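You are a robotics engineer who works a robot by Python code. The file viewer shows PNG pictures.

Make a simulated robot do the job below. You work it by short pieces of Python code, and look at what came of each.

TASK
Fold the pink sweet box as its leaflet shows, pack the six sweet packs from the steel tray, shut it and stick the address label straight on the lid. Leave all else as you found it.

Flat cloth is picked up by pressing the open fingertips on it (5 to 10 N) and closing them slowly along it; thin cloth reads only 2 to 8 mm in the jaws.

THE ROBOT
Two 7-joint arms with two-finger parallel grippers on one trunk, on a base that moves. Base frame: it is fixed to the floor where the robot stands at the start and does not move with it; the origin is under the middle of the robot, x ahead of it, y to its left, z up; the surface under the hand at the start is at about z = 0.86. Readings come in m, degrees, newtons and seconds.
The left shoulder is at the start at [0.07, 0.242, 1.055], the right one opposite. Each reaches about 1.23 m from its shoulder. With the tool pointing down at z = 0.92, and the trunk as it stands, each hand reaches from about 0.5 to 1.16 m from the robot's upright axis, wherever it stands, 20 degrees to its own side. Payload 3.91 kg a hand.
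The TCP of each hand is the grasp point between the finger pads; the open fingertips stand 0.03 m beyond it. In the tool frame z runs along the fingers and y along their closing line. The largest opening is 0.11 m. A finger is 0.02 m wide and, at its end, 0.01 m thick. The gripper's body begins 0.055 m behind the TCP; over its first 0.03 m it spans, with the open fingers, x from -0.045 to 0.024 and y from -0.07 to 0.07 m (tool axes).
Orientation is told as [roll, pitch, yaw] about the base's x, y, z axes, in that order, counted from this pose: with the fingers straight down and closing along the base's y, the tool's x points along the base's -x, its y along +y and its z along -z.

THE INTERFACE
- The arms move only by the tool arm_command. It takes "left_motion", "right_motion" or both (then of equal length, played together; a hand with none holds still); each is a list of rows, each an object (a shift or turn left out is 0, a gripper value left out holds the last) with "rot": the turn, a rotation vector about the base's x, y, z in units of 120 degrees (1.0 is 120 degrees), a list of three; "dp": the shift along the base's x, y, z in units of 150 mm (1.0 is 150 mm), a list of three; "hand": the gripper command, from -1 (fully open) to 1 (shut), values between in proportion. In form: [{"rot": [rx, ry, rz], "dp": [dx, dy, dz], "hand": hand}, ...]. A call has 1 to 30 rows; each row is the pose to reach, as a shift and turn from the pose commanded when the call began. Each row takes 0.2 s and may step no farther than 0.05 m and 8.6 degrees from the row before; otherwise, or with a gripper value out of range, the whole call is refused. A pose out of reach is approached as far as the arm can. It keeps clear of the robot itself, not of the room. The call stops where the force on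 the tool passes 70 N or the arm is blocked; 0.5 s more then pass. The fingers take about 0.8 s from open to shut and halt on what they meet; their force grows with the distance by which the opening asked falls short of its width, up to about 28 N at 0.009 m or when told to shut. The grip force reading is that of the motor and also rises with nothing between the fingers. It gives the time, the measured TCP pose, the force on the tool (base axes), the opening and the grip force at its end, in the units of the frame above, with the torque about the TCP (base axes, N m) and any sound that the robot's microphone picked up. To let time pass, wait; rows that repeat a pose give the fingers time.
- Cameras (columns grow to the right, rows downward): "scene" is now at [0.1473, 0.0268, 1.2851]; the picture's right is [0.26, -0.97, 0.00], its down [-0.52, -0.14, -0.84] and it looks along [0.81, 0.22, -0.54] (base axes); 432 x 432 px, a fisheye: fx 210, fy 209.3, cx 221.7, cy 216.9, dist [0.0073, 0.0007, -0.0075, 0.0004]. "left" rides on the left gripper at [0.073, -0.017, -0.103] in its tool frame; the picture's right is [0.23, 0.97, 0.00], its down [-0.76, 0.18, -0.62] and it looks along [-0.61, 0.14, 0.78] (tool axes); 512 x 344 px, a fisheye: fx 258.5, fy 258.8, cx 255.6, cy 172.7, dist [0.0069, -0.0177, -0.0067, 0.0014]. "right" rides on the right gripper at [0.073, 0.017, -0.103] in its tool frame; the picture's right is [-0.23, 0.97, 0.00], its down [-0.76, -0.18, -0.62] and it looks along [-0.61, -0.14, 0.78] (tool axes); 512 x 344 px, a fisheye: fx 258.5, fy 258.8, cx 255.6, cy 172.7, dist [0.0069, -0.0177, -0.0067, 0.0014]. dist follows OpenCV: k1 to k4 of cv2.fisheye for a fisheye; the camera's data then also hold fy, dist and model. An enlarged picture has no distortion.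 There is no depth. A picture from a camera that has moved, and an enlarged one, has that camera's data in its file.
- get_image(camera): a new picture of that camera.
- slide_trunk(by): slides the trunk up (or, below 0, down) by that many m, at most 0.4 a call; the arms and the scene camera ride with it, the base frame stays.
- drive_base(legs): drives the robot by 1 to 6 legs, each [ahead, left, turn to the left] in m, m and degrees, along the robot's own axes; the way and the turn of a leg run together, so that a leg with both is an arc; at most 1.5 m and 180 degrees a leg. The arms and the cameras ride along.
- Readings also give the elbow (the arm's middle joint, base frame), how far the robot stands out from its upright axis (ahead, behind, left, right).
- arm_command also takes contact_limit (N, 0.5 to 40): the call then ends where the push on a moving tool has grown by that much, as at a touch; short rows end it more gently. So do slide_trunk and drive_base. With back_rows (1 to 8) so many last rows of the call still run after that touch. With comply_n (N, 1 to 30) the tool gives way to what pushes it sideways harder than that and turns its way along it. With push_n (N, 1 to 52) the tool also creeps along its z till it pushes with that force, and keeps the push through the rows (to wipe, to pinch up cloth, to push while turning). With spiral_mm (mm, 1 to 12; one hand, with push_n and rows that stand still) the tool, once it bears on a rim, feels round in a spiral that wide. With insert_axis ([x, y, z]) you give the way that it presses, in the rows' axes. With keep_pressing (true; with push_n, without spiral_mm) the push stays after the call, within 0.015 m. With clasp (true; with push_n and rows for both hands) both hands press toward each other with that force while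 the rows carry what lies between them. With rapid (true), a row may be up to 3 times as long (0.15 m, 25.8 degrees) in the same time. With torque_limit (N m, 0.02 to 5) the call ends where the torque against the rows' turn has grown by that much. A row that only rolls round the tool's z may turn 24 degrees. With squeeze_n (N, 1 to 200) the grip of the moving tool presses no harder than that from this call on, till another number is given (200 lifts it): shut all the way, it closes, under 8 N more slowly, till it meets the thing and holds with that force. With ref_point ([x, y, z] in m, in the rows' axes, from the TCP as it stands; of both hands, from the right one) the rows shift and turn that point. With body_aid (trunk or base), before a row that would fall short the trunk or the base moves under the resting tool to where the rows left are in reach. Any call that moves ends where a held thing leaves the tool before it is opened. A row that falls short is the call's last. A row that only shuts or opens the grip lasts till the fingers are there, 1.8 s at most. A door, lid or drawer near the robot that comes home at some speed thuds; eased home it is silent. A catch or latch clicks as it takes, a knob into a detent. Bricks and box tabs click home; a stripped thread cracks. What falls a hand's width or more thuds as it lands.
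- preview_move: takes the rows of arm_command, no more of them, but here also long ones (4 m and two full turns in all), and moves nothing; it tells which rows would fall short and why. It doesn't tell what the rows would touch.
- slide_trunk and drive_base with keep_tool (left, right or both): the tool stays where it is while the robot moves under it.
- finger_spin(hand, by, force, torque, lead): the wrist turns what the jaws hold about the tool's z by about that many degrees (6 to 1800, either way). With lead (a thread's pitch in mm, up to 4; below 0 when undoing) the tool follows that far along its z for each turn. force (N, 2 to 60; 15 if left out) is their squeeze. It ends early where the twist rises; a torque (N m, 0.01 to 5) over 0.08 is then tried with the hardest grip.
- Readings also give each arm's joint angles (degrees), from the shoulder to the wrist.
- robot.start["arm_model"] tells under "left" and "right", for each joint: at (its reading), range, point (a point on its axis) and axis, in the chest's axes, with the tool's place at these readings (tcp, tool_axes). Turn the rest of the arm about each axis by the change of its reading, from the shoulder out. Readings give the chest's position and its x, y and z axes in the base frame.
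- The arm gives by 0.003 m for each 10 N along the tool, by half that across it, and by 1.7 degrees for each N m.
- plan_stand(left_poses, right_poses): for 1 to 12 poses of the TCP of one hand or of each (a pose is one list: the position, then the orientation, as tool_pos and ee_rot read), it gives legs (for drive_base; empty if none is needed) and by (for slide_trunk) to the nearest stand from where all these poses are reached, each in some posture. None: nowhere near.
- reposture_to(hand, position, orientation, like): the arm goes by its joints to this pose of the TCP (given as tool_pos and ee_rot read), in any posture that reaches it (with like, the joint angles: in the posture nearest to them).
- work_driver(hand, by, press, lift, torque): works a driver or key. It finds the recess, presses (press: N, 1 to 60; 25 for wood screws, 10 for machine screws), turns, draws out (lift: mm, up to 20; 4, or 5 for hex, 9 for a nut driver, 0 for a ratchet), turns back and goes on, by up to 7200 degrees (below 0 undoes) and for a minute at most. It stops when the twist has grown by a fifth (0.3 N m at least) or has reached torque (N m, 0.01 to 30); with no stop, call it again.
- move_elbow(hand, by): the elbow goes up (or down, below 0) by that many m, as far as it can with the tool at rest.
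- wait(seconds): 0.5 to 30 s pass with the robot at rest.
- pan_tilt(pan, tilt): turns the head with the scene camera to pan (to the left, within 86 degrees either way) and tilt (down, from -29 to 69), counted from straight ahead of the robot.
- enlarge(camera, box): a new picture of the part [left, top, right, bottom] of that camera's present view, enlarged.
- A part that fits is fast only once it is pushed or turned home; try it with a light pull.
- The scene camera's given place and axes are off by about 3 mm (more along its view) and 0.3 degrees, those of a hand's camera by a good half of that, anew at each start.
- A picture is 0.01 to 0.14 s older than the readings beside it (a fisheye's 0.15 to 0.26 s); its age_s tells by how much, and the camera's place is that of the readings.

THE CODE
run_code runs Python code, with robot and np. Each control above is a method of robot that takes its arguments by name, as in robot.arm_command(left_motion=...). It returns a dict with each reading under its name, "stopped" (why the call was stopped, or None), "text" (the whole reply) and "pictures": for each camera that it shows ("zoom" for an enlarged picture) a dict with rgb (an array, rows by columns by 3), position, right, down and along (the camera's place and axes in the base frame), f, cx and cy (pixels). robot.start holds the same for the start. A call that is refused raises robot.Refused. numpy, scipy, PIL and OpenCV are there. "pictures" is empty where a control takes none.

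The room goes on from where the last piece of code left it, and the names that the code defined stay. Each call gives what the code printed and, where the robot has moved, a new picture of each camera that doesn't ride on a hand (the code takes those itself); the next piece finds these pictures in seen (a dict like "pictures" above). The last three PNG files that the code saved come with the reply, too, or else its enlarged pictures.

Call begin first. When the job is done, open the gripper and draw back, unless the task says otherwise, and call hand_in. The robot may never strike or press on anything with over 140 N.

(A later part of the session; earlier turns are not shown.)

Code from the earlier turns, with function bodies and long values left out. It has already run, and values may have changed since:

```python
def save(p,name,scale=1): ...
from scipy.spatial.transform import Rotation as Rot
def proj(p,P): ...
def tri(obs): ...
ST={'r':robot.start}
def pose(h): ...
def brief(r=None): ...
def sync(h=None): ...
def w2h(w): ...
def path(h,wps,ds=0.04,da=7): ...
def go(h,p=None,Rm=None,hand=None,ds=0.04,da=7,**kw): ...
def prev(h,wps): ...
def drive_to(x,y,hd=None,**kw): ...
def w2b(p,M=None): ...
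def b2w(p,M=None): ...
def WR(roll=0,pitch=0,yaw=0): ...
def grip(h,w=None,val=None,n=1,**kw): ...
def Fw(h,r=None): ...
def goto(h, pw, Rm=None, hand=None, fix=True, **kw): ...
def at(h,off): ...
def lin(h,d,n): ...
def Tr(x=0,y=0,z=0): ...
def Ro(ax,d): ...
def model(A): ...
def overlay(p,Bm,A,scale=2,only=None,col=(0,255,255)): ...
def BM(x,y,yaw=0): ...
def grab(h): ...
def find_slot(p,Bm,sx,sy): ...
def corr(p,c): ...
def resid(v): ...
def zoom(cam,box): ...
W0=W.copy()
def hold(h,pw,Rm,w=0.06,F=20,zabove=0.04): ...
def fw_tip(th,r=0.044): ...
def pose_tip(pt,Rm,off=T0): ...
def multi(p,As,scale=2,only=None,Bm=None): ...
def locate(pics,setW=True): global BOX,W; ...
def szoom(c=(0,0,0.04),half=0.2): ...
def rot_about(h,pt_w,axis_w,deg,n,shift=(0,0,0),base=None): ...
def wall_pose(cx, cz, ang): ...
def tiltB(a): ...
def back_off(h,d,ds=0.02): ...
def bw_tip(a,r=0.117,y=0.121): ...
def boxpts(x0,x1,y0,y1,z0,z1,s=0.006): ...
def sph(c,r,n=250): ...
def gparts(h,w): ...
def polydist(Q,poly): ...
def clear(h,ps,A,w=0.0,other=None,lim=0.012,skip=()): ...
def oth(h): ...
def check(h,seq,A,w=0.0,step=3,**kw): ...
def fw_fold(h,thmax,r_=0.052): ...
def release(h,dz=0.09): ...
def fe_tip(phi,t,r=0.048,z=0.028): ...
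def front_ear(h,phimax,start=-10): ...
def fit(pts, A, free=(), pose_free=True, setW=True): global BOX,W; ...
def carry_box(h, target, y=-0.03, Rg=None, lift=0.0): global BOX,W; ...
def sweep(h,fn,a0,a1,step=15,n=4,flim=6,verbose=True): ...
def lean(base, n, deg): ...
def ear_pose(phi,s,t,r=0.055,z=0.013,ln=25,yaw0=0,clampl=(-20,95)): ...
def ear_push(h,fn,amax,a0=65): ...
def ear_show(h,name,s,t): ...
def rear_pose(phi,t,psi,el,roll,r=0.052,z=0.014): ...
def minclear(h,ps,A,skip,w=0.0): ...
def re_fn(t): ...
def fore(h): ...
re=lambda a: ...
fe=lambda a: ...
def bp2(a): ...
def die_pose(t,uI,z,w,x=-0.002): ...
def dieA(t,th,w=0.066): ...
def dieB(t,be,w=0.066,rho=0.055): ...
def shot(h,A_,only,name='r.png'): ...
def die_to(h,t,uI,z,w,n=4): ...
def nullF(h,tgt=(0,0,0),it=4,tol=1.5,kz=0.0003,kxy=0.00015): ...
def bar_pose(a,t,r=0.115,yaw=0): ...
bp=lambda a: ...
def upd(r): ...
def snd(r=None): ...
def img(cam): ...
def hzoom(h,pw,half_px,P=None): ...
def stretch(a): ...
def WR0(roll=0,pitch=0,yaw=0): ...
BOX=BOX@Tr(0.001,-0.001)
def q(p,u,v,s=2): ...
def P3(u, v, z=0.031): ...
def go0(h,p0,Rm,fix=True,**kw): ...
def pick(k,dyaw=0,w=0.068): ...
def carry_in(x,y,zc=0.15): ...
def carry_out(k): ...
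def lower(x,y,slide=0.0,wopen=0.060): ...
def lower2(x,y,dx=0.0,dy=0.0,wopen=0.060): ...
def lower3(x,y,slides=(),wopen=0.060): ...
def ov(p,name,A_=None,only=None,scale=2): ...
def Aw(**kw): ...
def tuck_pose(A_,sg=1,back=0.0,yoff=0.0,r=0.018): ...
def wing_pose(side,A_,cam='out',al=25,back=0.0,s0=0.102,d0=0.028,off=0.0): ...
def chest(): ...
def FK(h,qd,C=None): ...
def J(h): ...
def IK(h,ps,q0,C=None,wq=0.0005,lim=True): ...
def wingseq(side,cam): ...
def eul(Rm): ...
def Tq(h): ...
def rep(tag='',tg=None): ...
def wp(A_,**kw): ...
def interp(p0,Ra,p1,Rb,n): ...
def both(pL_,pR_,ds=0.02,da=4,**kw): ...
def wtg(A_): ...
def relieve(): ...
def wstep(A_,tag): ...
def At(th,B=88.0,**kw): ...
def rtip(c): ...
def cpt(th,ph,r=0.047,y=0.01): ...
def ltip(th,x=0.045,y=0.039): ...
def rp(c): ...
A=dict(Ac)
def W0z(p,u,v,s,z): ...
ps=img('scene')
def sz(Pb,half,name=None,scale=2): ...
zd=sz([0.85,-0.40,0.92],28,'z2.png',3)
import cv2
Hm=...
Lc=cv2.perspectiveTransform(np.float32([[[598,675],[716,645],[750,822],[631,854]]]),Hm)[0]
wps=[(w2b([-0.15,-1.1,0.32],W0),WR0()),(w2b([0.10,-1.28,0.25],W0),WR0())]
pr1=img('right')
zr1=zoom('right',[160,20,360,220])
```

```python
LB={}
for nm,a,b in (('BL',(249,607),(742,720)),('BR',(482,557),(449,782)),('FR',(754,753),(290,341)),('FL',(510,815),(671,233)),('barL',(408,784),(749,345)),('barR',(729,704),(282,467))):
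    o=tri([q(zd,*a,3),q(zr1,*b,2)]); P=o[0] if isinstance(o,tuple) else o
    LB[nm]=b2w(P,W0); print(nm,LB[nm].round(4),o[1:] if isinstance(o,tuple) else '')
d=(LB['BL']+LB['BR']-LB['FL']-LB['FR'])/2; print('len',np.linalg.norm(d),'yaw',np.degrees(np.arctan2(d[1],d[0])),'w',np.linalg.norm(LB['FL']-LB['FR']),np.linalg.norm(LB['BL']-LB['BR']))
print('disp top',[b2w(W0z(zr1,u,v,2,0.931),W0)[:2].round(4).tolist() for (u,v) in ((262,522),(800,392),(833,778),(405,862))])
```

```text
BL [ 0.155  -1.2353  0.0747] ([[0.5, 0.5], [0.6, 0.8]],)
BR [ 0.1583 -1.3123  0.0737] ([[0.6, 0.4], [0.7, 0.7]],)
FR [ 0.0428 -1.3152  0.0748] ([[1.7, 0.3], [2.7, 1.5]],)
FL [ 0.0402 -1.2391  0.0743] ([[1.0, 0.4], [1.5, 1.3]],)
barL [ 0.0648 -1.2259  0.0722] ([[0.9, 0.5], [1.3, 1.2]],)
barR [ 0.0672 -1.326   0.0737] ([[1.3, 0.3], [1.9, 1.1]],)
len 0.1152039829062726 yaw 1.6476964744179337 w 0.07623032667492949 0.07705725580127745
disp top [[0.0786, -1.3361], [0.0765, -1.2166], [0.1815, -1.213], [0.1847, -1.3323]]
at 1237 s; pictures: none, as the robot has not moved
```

```python
LF=(LB['FL']+LB['FR'])/2; LF[2]=0.0748; LYAW=1.65
def lab_pose(Fc,yaw,tiltd,depth,M,up=1):
    # Fc: middle of label's front edge, in frame M; tool points along label, tilted down by tiltd
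    y_=np.radians(yaw); t_=np.radians(tiltd)
    z=np.array([np.cos(y_)*np.cos(t_),np.sin(y_)*np.cos(t_),-np.sin(t_)])
    n=np.array([np.cos(y_)*np.sin(t_),np.sin(y_)*np.sin(t_),np.cos(t_)])*up
    x=np.cross(n,z)
    return w2b(np.array(Fc)+z*(depth-0.03),M), M[:3,:3]@np.column_stack([x,n,z])
for up in (1,-1):
    mid=lab_pose(LF+[-0.03,0,0.12],LYAW,45,-0.02,W0,up)
    mid0=(w2b([0.02,-1.28,0.22],W0),WR0(0,0,-90*up))
    wps=[mid0,mid,lab_pose(LF+[0,0,0.03],LYAW,10,-0.05,W0,up),lab_pose(LF,LYAW,1.5,-0.04,W0,up),lab_pose(LF,LYAW,1.5,0.015,W0,up)]
    print(up,np.round(W0[:3,:3].T@mid0[1],1).tolist(),np.round(W0[:3,:3].T@wps[-1][1],1).tolist(),prev('right',wps))
    qq=J('right')
    for ps_ in wps:
        qq,e,ea=IK('right',ps_,qq); pts_=FK('right',qq)[2]; print('  ',qq.round(),round(e,3),b2w(pts_[3],W0).round(2),b2w(pts_[5],W0).round(2))
print({k:(v.min(0).round(3).tolist(),v.max(0).round(3).tolist()) for k,v in gparts('right',0.03).items()})
```

```text
1 [[-0.0, 1.0, 0.0], [1.0, 0.0, 0.0], [0.0, 0.0, -1.0]] [[-0.0, 0.0, 1.0], [1.0, 0.0, 0.0], [0.0, 1.0, -0.0]] every row is in reach
   [ 73.  60. -62.  67.  77. -99.  94.] 0.0 [-0.48 -1.28  0.34] [ 0.02 -1.28  0.41]
   [ 61.  81. -62.  94.  74. -46. 106.] 0.0 [-0.65 -1.36  0.37] [-0.16 -1.28  0.36]
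   [ 55.  83. -80.  95. 126.  18.  51.] 0.0 [-0.67 -1.36  0.36] [-0.22 -1.29  0.15]
   [ 52.  79. -81.  90. 107.  30.  68.] 0.0 [-0.65 -1.35  0.33] [-0.22 -1.28  0.08]
   [ 54.  74. -80.  83. 105.  26.  69.] 0.0 [-0.61 -1.34  0.3 ] [-0.16 -1.28  0.08]
-1 [[-0.0, -1.0, 0.0], [-1.0, 0.0, 0.0], [0.0, 0.0, -1.0]] [[0.0, -0.0, 1.0], [-1.0, -0.0, 0.0], [-0.0, -1.0, -0.0]] every row is in reach
   [ 78.  61. -69.  67.  80. -97. -85.] 0.0 [-0.48 -1.28  0.36] [ 0.02 -1.28  0.41]
   [ 68.  81. -69.  94.  75. -45. -74.] 0.0 [-0.65 -1.36  0.38] [-0.16 -1.28  0.36]
   [  61.   83.  -86.   95.  125.   19. -128.] 0.0 [-0.67 -1.36  0.36] [-0.22 -1.29  0.15]
   [  57.   79.  -87.   90.  107.   31. -111.] 0.0 [-0.65 -1.35  0.33] [-0.22 -1.28  0.08]
   [  59.   74.  -87.   83.  106.   28. -110.] 0.0 [-0.6  -1.34  0.31] [-0.16 -1.28  0.08]
{'f+': ([-0.01, 0.015, -0.055], [0.01, 0.03, 0.03]), 'f-': ([-0.01, -0.03, -0.055], [0.01, -0.015, 0.03]), 'body': ([-0.047, -0.07, -0.237], [0.047, 0.07, -0.055]), 'cam': ([0.04, -0.003, -0.135], [0.102, 0.039, -0.091])}
at 1237 s; pictures: scene
```

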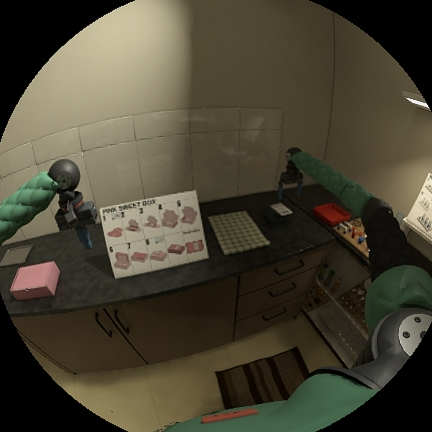

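```python
up=1
wps=[(w2b([0.02,-1.28,0.22],W0),WR0(0,0,-90)),lab_pose(LF+[-0.03,0,0.12],LYAW,45,-0.02,W0),lab_pose(LF+[0,0,0.04],LYAW,10,-0.05,W0),lab_pose(LF+[0,0,0.02],LYAW,1.5,-0.04,W0)]
for p_,R_ in wps:
    go('right',p_,R_,hand=w2h(0.026)); print(ST['r']['stopped'],J('right'),b2w(np.array(ST['r']['right_elbow']),W0).round(2))
t=lab_pose(LF+[0,0,0.008],LYAW,1.5,-0.03,W0)
go('right',*t,contact_limit=4); print(ST['r']['stopped'])
upd(robot.wait(seconds=0.5)); brief()
pr=img('right'); save(pr,'r.png',2)
z_=sz(w2b([-0.02,-1.28,0.06],W0),36,'z.png',2)
```

```text
None [ 76.1  62.  -65.4  68.3  79.3 -98.4  94.9] [-0.49 -1.28  0.35]
None [ 59.1  81.7 -58.5  95.1  74.6 -46.8 105.8] [-0.66 -1.35  0.36]
None [  3.3  74.  -13.9  96.6  -7.5  -9.4 171.7] [-0.72 -1.34  0.25]
None [  0.8  60.2  -3.4  92.8 -16.   -3.  166.1] [-0.73 -1.29  0.14]
None
L pos [0.4219 0.4792 1.1818] rot [0.2 0.1 8.2] F [ 0.6  0.4 -0.1] w 0.0 g 20.9 J [  87   49  -74  120   95 -103   71] elb [0.16 0.9  1.26]
R pos [ 0.7109 -0.3711  0.9451] rot [ 88.4   0.  -80.7] F [-0.6 -0.9 -0.6] w 0.0263 g 0.0 J [  3  58  -5  91 -16  -2 165] elb [ 0.02 -0.46  0.98]
base [-0.1999, 0.2086, 8.0] chest [-0.19   0.209  1.265] stopped None clock 1247.5
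at 1248 s; pictures: scene, r.png, z.png
```

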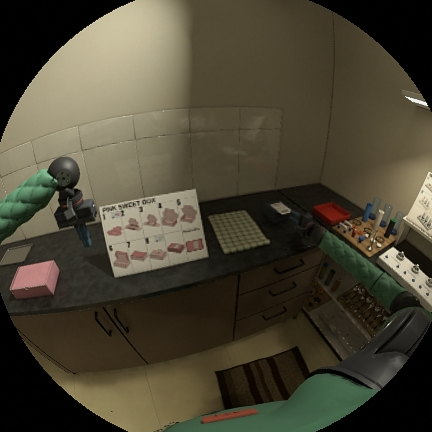

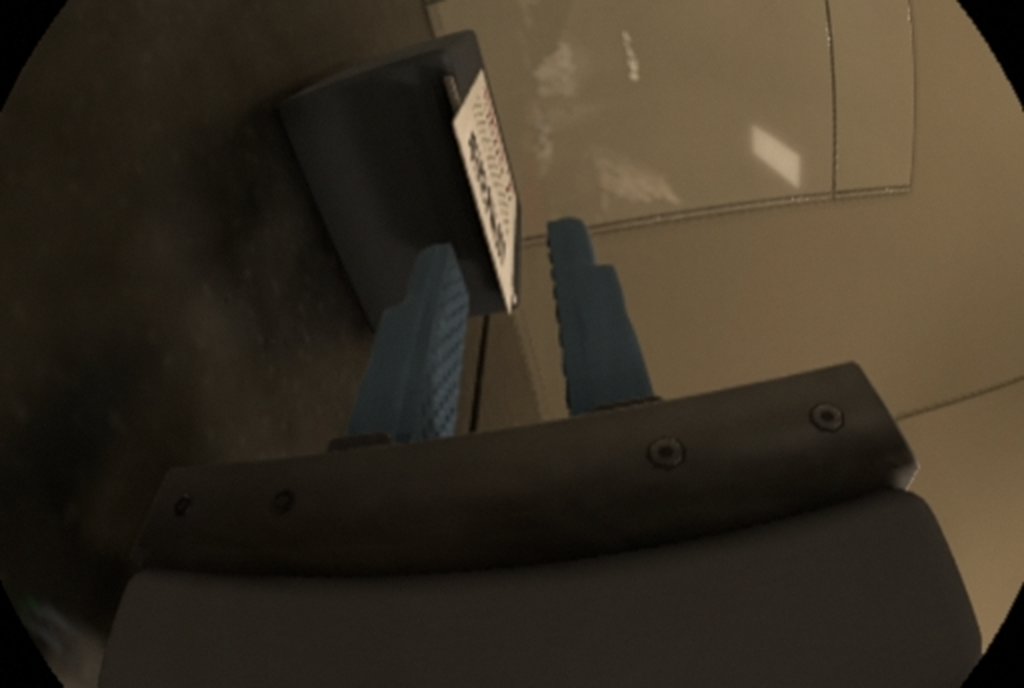

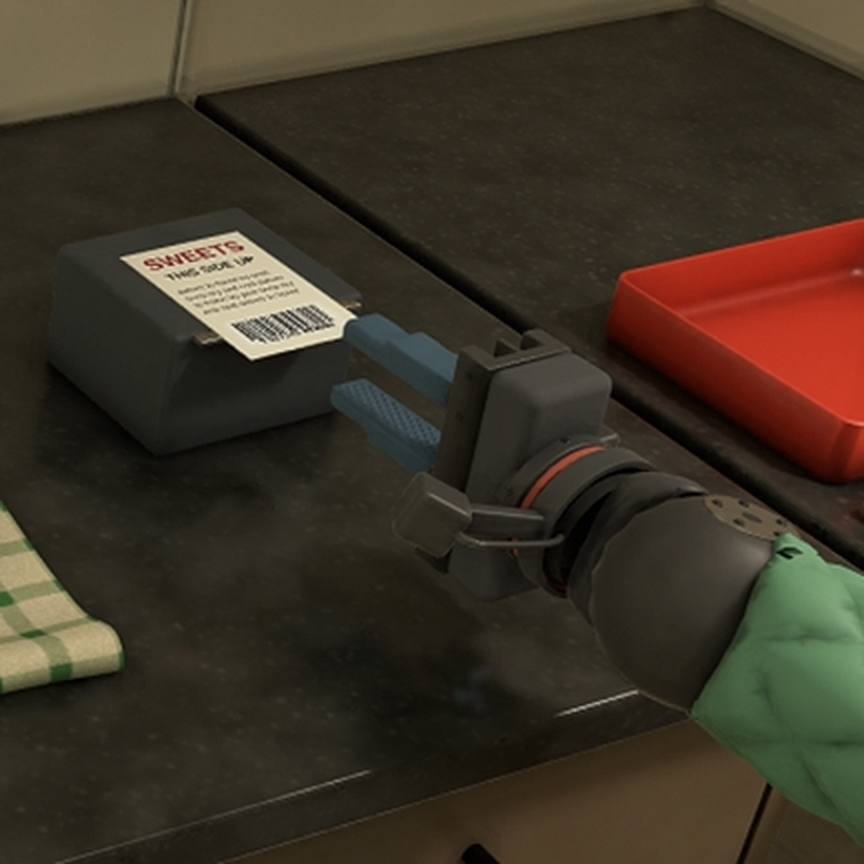

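```python
t1=lab_pose(LF+[0,0,0.10],LYAW,3,-0.05,W0,1); t2=lab_pose(LF+[0,0,0.10],LYAW,3,-0.05,W0,-1)
zc=t1[1][:,2]
def rolled(a): return (t1[0],Rot.from_rotvec(zc*np.radians(a)).as_matrix()@t1[1])
for sgn in (1,-1): print(sgn,(W0[:3,:3].T@rolled(sgn*90)[1])[:,0].round(2))
sgn=1 if (W0[:3,:3].T@rolled(90)[1])[2,0]<0 else -1
wps=[t1,rolled(sgn*60),rolled(sgn*120),t2]
print(prev('right',wps))
for p_,R_ in wps: go('right',p_,R_); print(J('right'))
t=lab_pose(LF+[0,0,0.02],LYAW,1.5,-0.035,W0,-1); go('right',*t)
t=lab_pose(LF+[0,0,0.004],LYAW,1.5,-0.012,W0,-1); go('right',*t,contact_limit=4); print(ST['r']['stopped'])
upd(robot.wait(seconds=0.5)); brief()
pr=img('right'); save(pr,'r.png',2)
zr2=zoom('right',[170,10,350,190]); save(zr2,'r2.png',2)
z_=sz(w2b([0.0,-1.28,0.06],W0),30,'z.png',2)
```

```text
1 [0.05 0.   1.  ]
-1 [-0.05 -0.   -1.  ]
every row is in reach
[ -1.5  67.9  -0.5  98.4   7.   -7.9 151.2]
[ -1.   71.6  -4.7  98.5 -19.1  -8.6 120.4]
[  4.4  79.  -16.6  98.7 -45.8 -13.3  94.2]
[ 18.1  83.4 -34.8  98.7 -54.4 -17.3  47.5]
None
L pos [0.4219 0.4791 1.1818] rot [0.2 0.1 8.2] F [-0.5 -0.6 -0.2] w 0.0 g 20.9 J [  88   49  -74  120   95 -103   71] elb [0.16 0.9  1.26]
R pos [ 0.7297 -0.3699  0.9408] rot [-88.5  -0.2  99.1] F [-0.3 -0.5 -0.1] w 0.0263 g 0.1 J [ 17  70 -31  88 -77 -15  59] elb [ 0.06 -0.5   1.08]
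base [-0.1999, 0.2086, 8.0] chest [-0.189  0.209  1.265] stopped None clock 1259.6
at 1260 s; pictures: scene, r.png, r2.png, z.png
```

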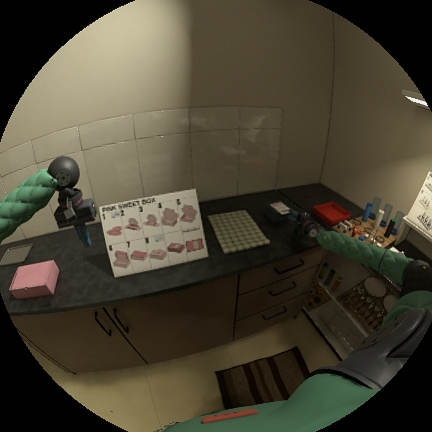

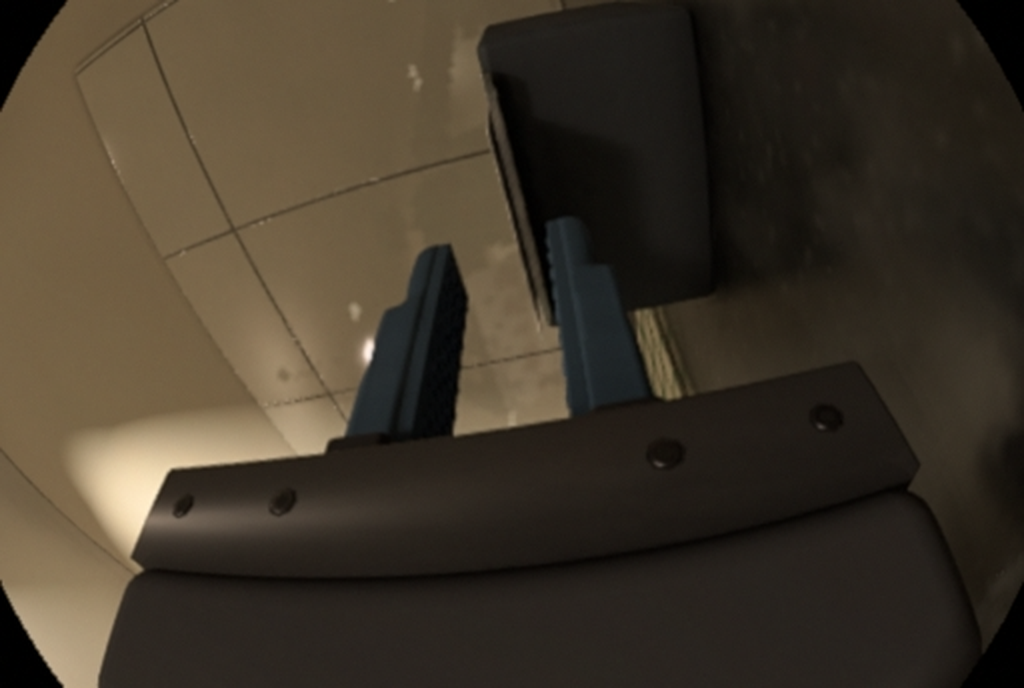

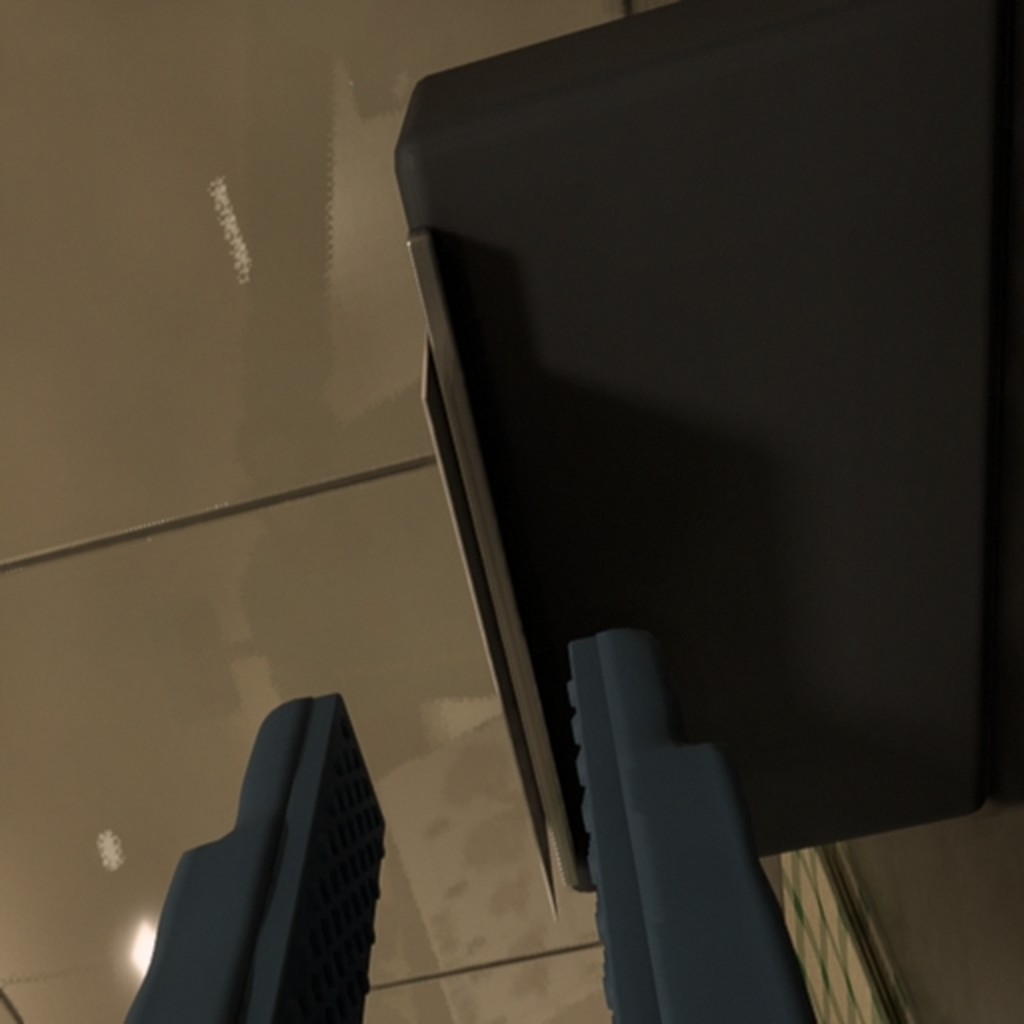

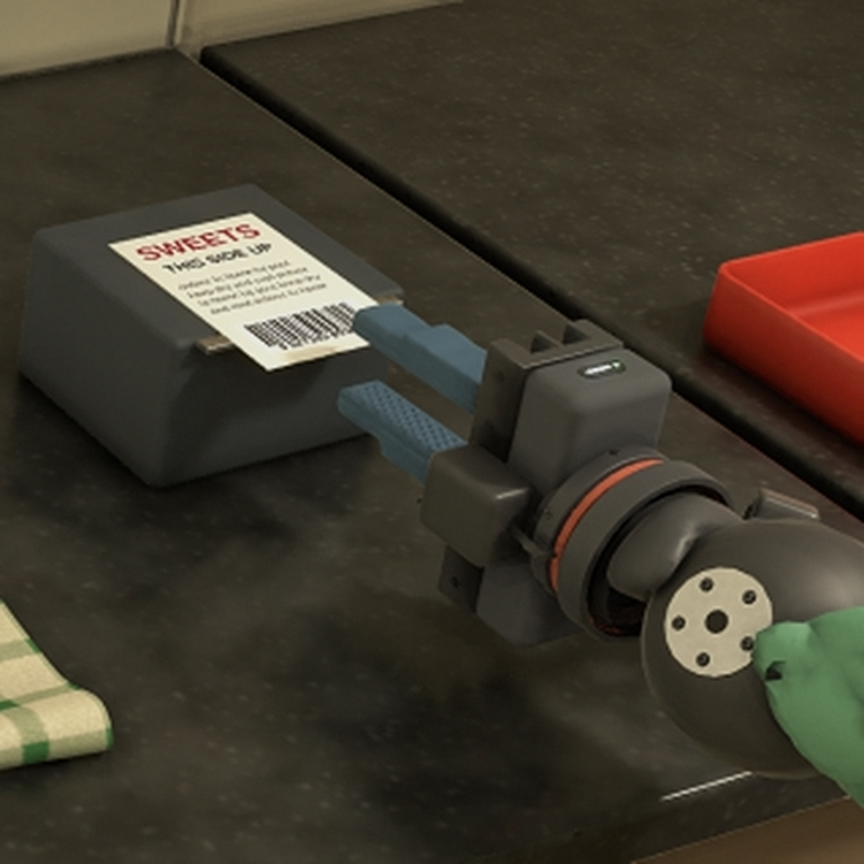

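```python
for nm,a,b in (('FR',(424,402),(290,341)),('FL',(556,917),(671,233)),('barR',(409,242),(282,467))):
    o=tri([q(zr2,*a,2),q(zr1,*b,2)]); LB[nm]=b2w(o[0],W0); print(nm,LB[nm].round(4),o[1])
for nm,b in (('BL',(742,720)),('BR',(449,782))):
    LB[nm]=b2w(W0z(zr1,*b,2,0.86+(LB['FR'][2]+LB['FL'][2])/2),W0)
LF=(LB['FL']+LB['FR'])/2; d=(LB['BL']+LB['BR'])/2-LF; LYAW=np.degrees(np.arctan2(d[1],d[0])); e_=LB['FL']-LB['FR']
print(LF.round(4),np.linalg.norm(d),LYAW,np.degrees(np.arctan2(-e_[0],e_[1])),np.linalg.norm(e_))
t=lab_pose(LF+[0,0,0.0006],LYAW,1.0,-0.008,W0,-1); go('right',*t,contact_limit=4); print(ST['r']['stopped'])
goto('right',b2w(t[0]),t[1])
t=lab_pose(LF+[0,0,0.0006],LYAW,1.0,0.016,W0,-1); go('right',*t,contact_limit=3); print(ST['r']['stopped'])
upd(robot.wait(seconds=0.5)); print((W0[:3,:3].T@(pose('right')[0]-t[0])*1000).round(1),np.degrees(Rot.from_matrix(pose('right')[1]@t[1].T).as_rotvec()).round(2),Fw('right'))
zr3=zoom('right',[170,10,350,190]); save(zr3,'r2.png',2)
z_=sz(w2b([0.03,-1.28,0.06],W0),24,'z.png',2)
```

```text
FR [ 0.0413 -1.3151  0.0767] [[-1.3, -2.6], [1.3, -0.8]]
FL [ 0.0394 -1.2399  0.0761] [[0.2, 0.6], [-0.3, 0.4]]
barR [ 0.0659 -1.326   0.0754] [[-0.5, -0.9], [0.5, -0.3]]
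[ 0.0403 -1.2775  0.0764] 0.11423069934633465 1.789142659221028 1.512168188473672 0.07522679901157533
None
None
[-1.1  0.1 -1.6] [-0.02  0.1  -0.09] [ 0.08607813 -0.11220764 -0.9       ]
at 1264 s; pictures: scene, r2.png, z.png
```

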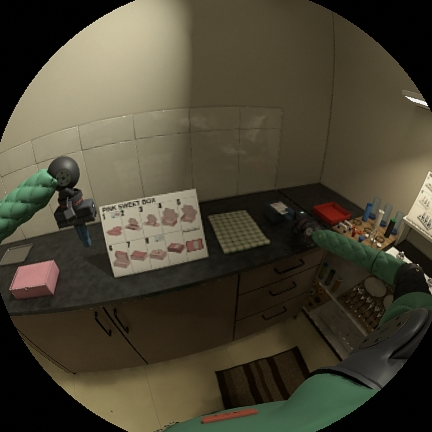

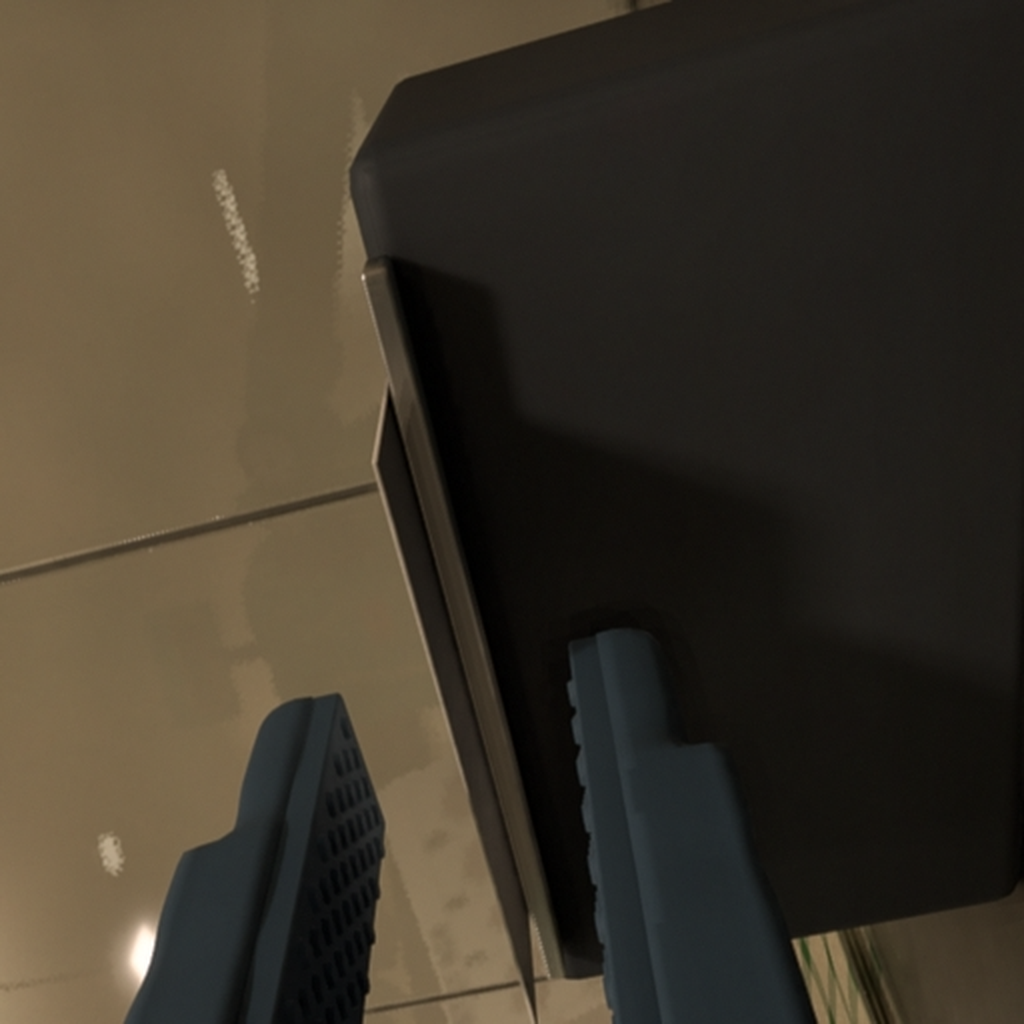

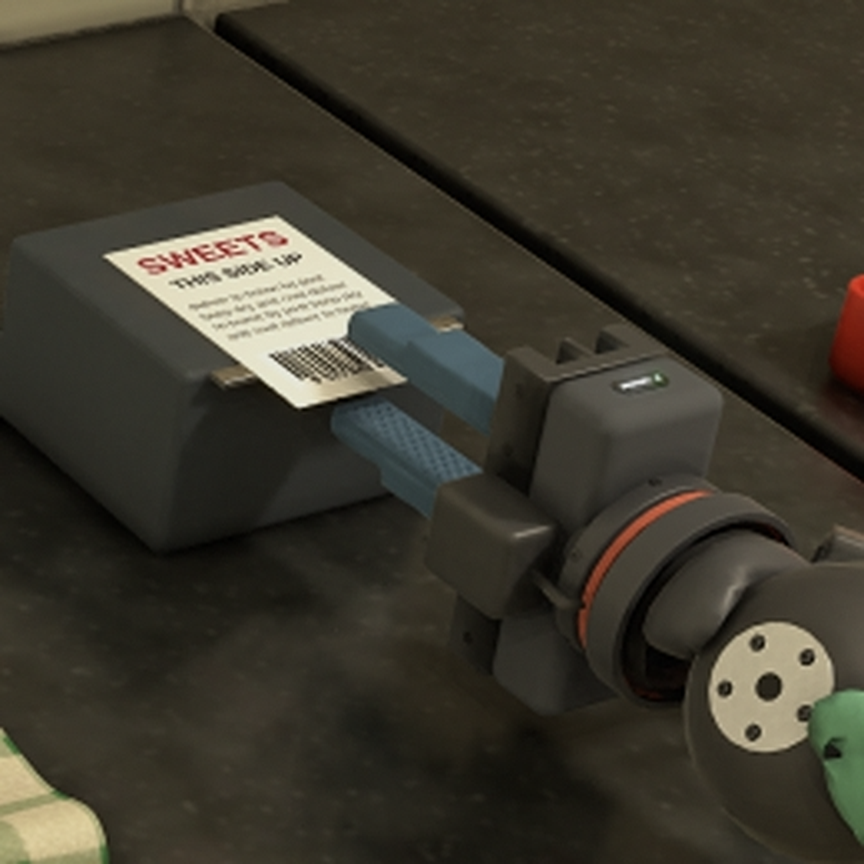

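```python
goto('right',b2w(t[0]),t[1]); print((W0[:3,:3].T@(pose('right')[0]-t[0])*1000).round(1))
G0=pose('right')
grip('right',w=0.006,n=3); grip('right',val=1,n=2,squeeze_n=200); upd(robot.wait(seconds=0.8)); rep('pinch')
zr4=zoom('right',[170,10,350,190]); save(zr4,'r2.png',2)
G0=pose('right')
t2=lab_pose(LF+[-0.004,0,0.006],LYAW,1.0,0.016,W0,-1); go('right',*t2,contact_limit=5); print(ST['r']['stopped']); upd(robot.wait(seconds=0.5)); rep('lift')
zr5=zoom('right',[170,10,350,190]); save(zr5,'r3.png',2)
z_=sz(w2b([0.06,-1.28,0.06],W0),24,'z.png',2)
```

```text
[-1.   0.9  0.5]
pinch | l w0.0000 F[-0.4  0.2 -0.4] T[ 0.01 -0.04  0.04] | r w0.0000 F[0.1 0.5 0.4] T[-0.01 -0.01 -0.02]
None
lift | l w0.0000 F[ 0.5 -0.9  0.5] T[-0.04  0.02  0.01] | r w0.0000 F[ 0.2  0.2 -0.6] T[0. 0. 0.]
at 1269 s; pictures: scene, r2.png, r3.png, z.png
```

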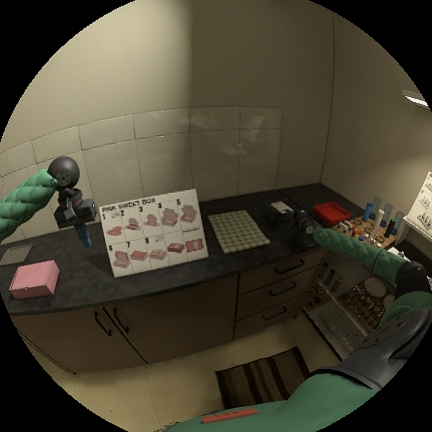

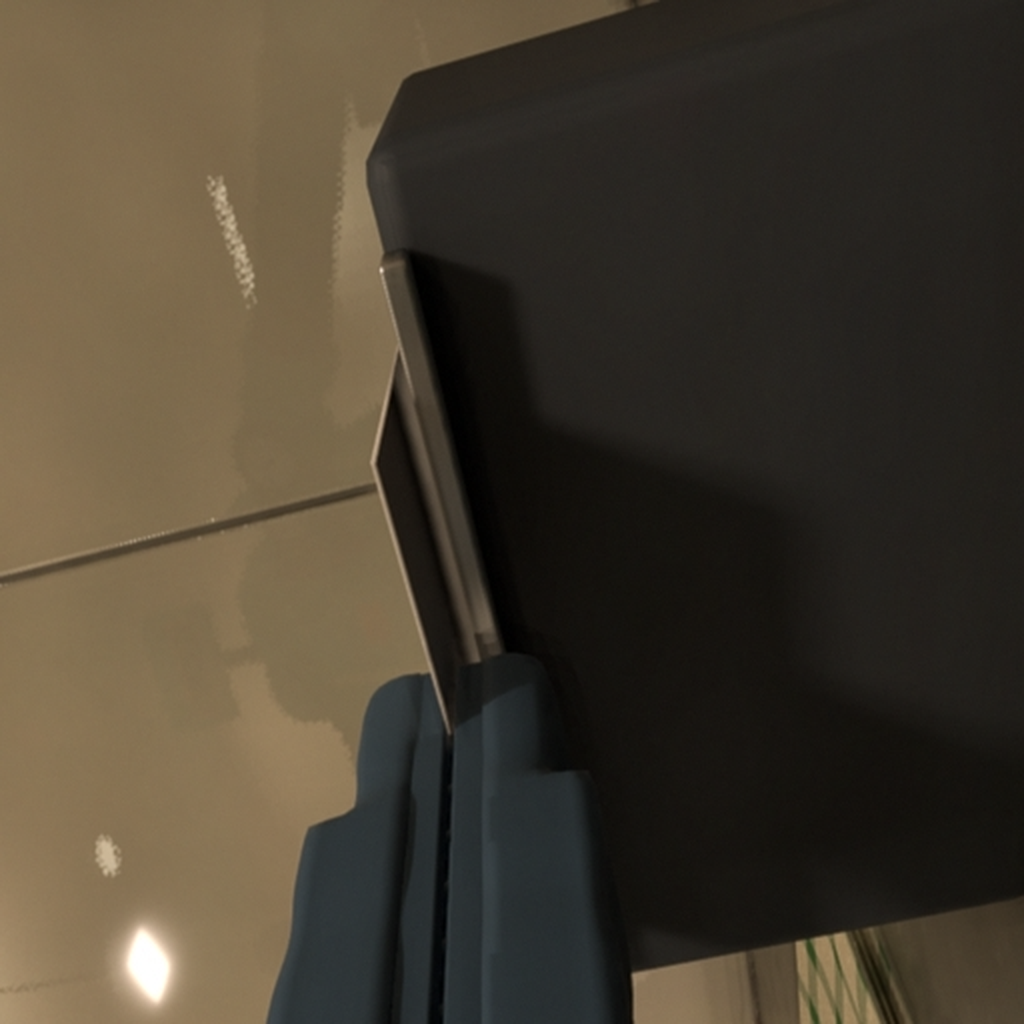

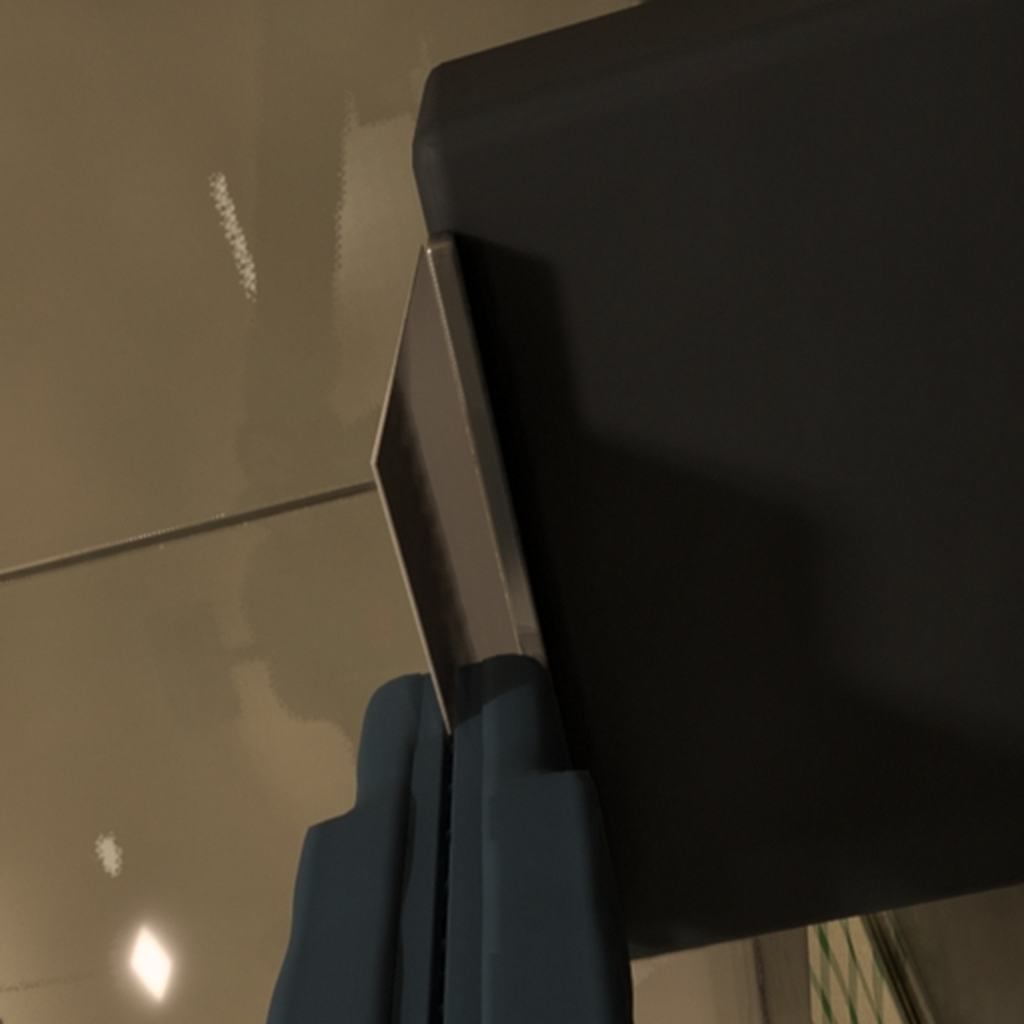

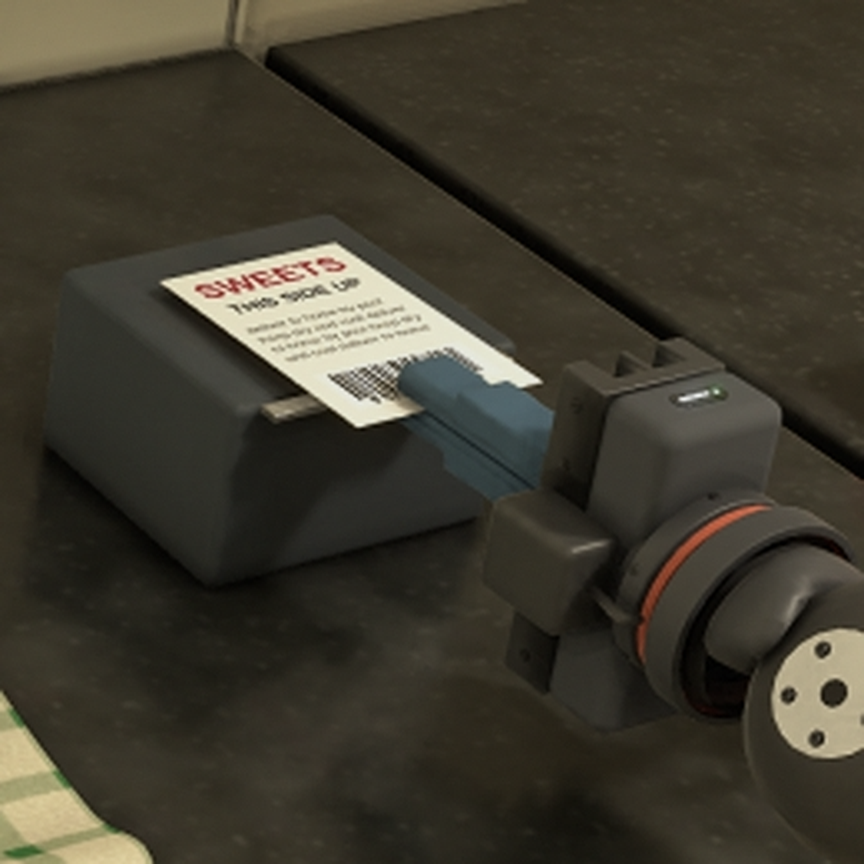

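```python
wps=[lab_pose(LF+[-0.02,0,0.08],LYAW,3,0.016,W0,-1),lab_pose([-0.04,-1.15,0.26],0,8,0.016,W0,-1),lab_pose([-0.08,-0.93,0.33],0,8,0.016,W0,-1)]
print(prev('right',wps))
for p_,R_ in wps: go('right',p_,R_); print(ST['r']['stopped'],J('right'),b2w(np.array(ST['r']['right_elbow']),W0).round(2))
upd(robot.wait(seconds=0.5)); brief(); print(ST['r']['stands out'])
save(img('right'),'r.png',2); z_=sz(w2b([0.08,-1.28,0.06],W0),24,'z.png',2)
```

```text
every row is in reach
None [ 26.6  76.7 -39.7  92.5 -53.4 -13.7  41.9] [-0.68 -1.34  0.29]
None [ 46.2  85.  -56.  114.8  -4.5 -29.7   0.8] [-0.7  -1.36  0.37]
None [ 56.2  71.3 -57.  131.4   6.2 -59.  -13.6] [-0.59 -1.33  0.31]
L pos [0.4219 0.4792 1.1818] rot [0.2 0.1 8.2] F [-0.3  0.7 -0.7] w 0.0 g 20.7 J [  88   49  -74  120   95 -103   71] elb [0.16 0.9  1.26]
R pos [ 0.5935 -0.0343  1.1948] rot [-81.9   0.3  97.5] F [-0.3  0.1  0.3] w 0.0 g 24.2 J [ 56  71 -57 131   6 -59 -14] elb [ 0.15 -0.49  1.17]
base [-0.1999, 0.2086, 8.0] chest [-0.189  0.212  1.265] stopped None clock 1275.4
[0.782, 0.27, 0.712, 0.837]
at 1275 s; pictures: scene, r.png, z.png
```

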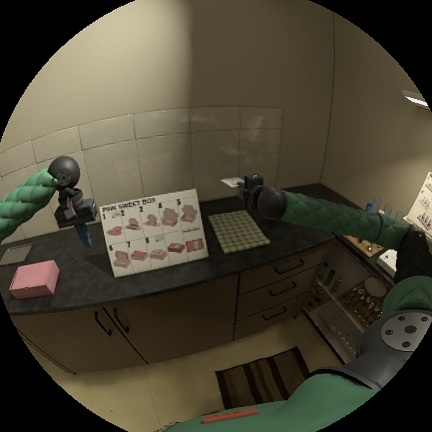

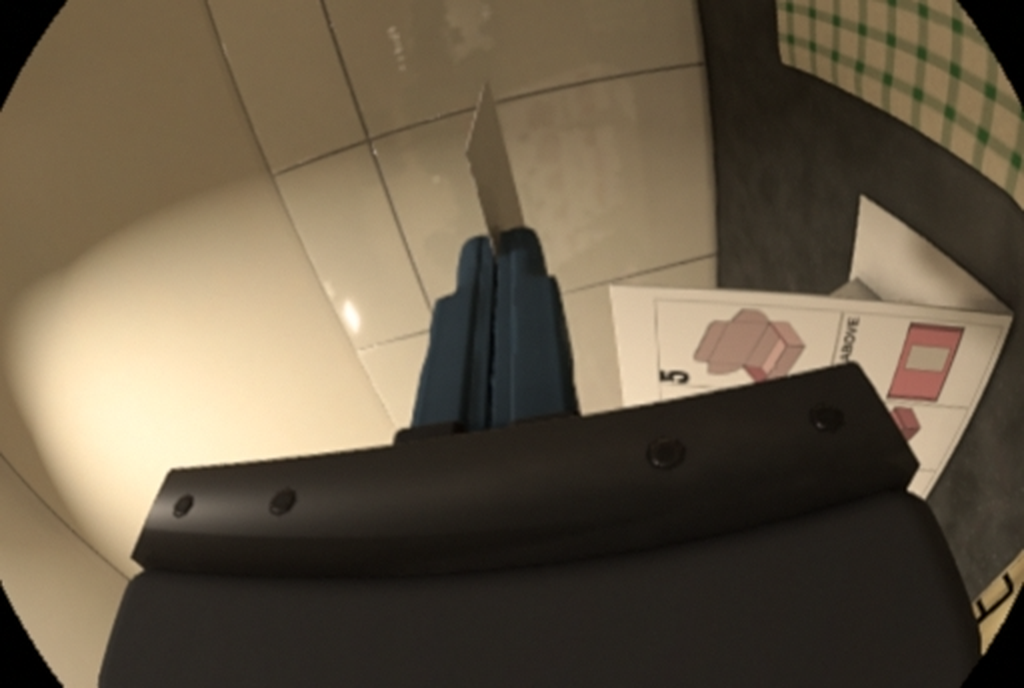

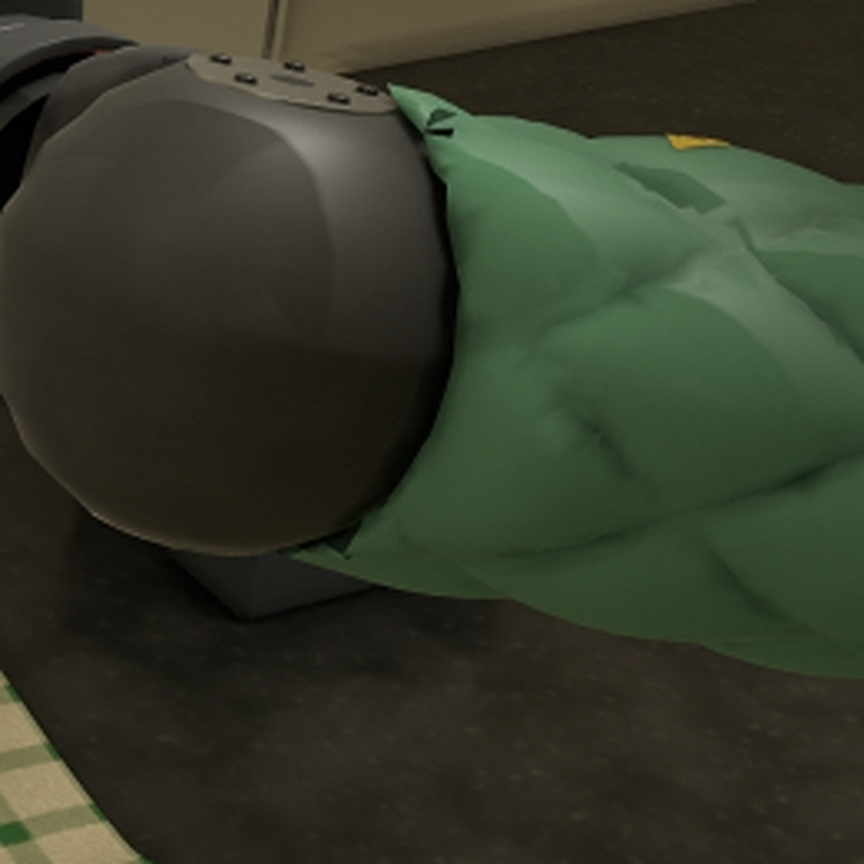

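```python
drive_to(-0.26,0.745,7.6); print(ST['r']['stopped']); sync('left'); sync('right')
upd(robot.pan_tilt(pan=3,tilt=40)); brief()
TILT=9.0
Fh=np.array([-0.058,-0.020,0.150])
wl=[(w2b([0.0,0.16,0.30]),WR(0,0,-60)),(w2b([0.0,0.03,0.26]),WR(0,0,-90))]
wr=[lab_pose([-0.07,-0.15,0.25],0,TILT,0.016,BOX,-1),lab_pose(Fh,0,TILT,0.016,BOX,-1)]
print(prev('left',wl),prev('right',wr))
for p_,R_ in wr: go('right',p_,R_)
goto('right',b2w(wr[-1][0]),wr[-1][1])
go('left',*wl[0],hand=-1)
check('left',path('left',wl[1:]),A,w=0.11,lim=0.03)
go('left',*wl[1])
upd(robot.wait(seconds=0.5)); brief()
pl=img('left'); ov(pl,'l.png',only=('lid','F','R2','L2'))
pz=szoom((0.0,0,0.10),0.16); ov(pz,'z.png',only=('lid','F'),scale=3)
pr=img('right'); ov(pr,'r.png',only=('lid','F'))
```

```text
None
L pos [0.3634 1.0175 1.1825] rot [0.2 0.1 7.5] F [0.7 0.4 0.6] w 0.0 g 20.4 J [  88   49  -74  120   95 -103   71] elb [0.1  1.43 1.26]
R pos [0.5324 0.5014 1.1957] rot [-81.8   0.2  97. ] F [ 0.3 -0.4  0.3] w 0.0 g 24.3 J [ 56  71 -57 131   6 -59 -14] elb [0.09 0.05 1.17]
base [-0.2591, 0.758, 7.5] chest [-0.249  0.755  1.265] stopped None clock 1280.5
every row is in reach every row is in reach
L pos [0.5428 0.9786 1.1186] rot [  0.   -0.2 -82.6] F [ 0.6 -0.5  0.1] w 0.1097 g 0.0 J [  84   34  -75   95   85 -101  -31] elb [0.2  1.34 1.22]
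R pos [0.477  0.9195 1.0109] rot [-81.1  -0.1  97.5] F [ 0.2 -0.3  0.9] w 0.0 g 24.9 J [ 52  23 -76 116 -23 -87 -13] elb [0.27 0.4  0.96]
base [-0.2591, 0.758, 7.5] chest [-0.247  0.758  1.264] stopped None clock 1290.7
at 1291 s; pictures: scene, l.png, z.png, r.png
```

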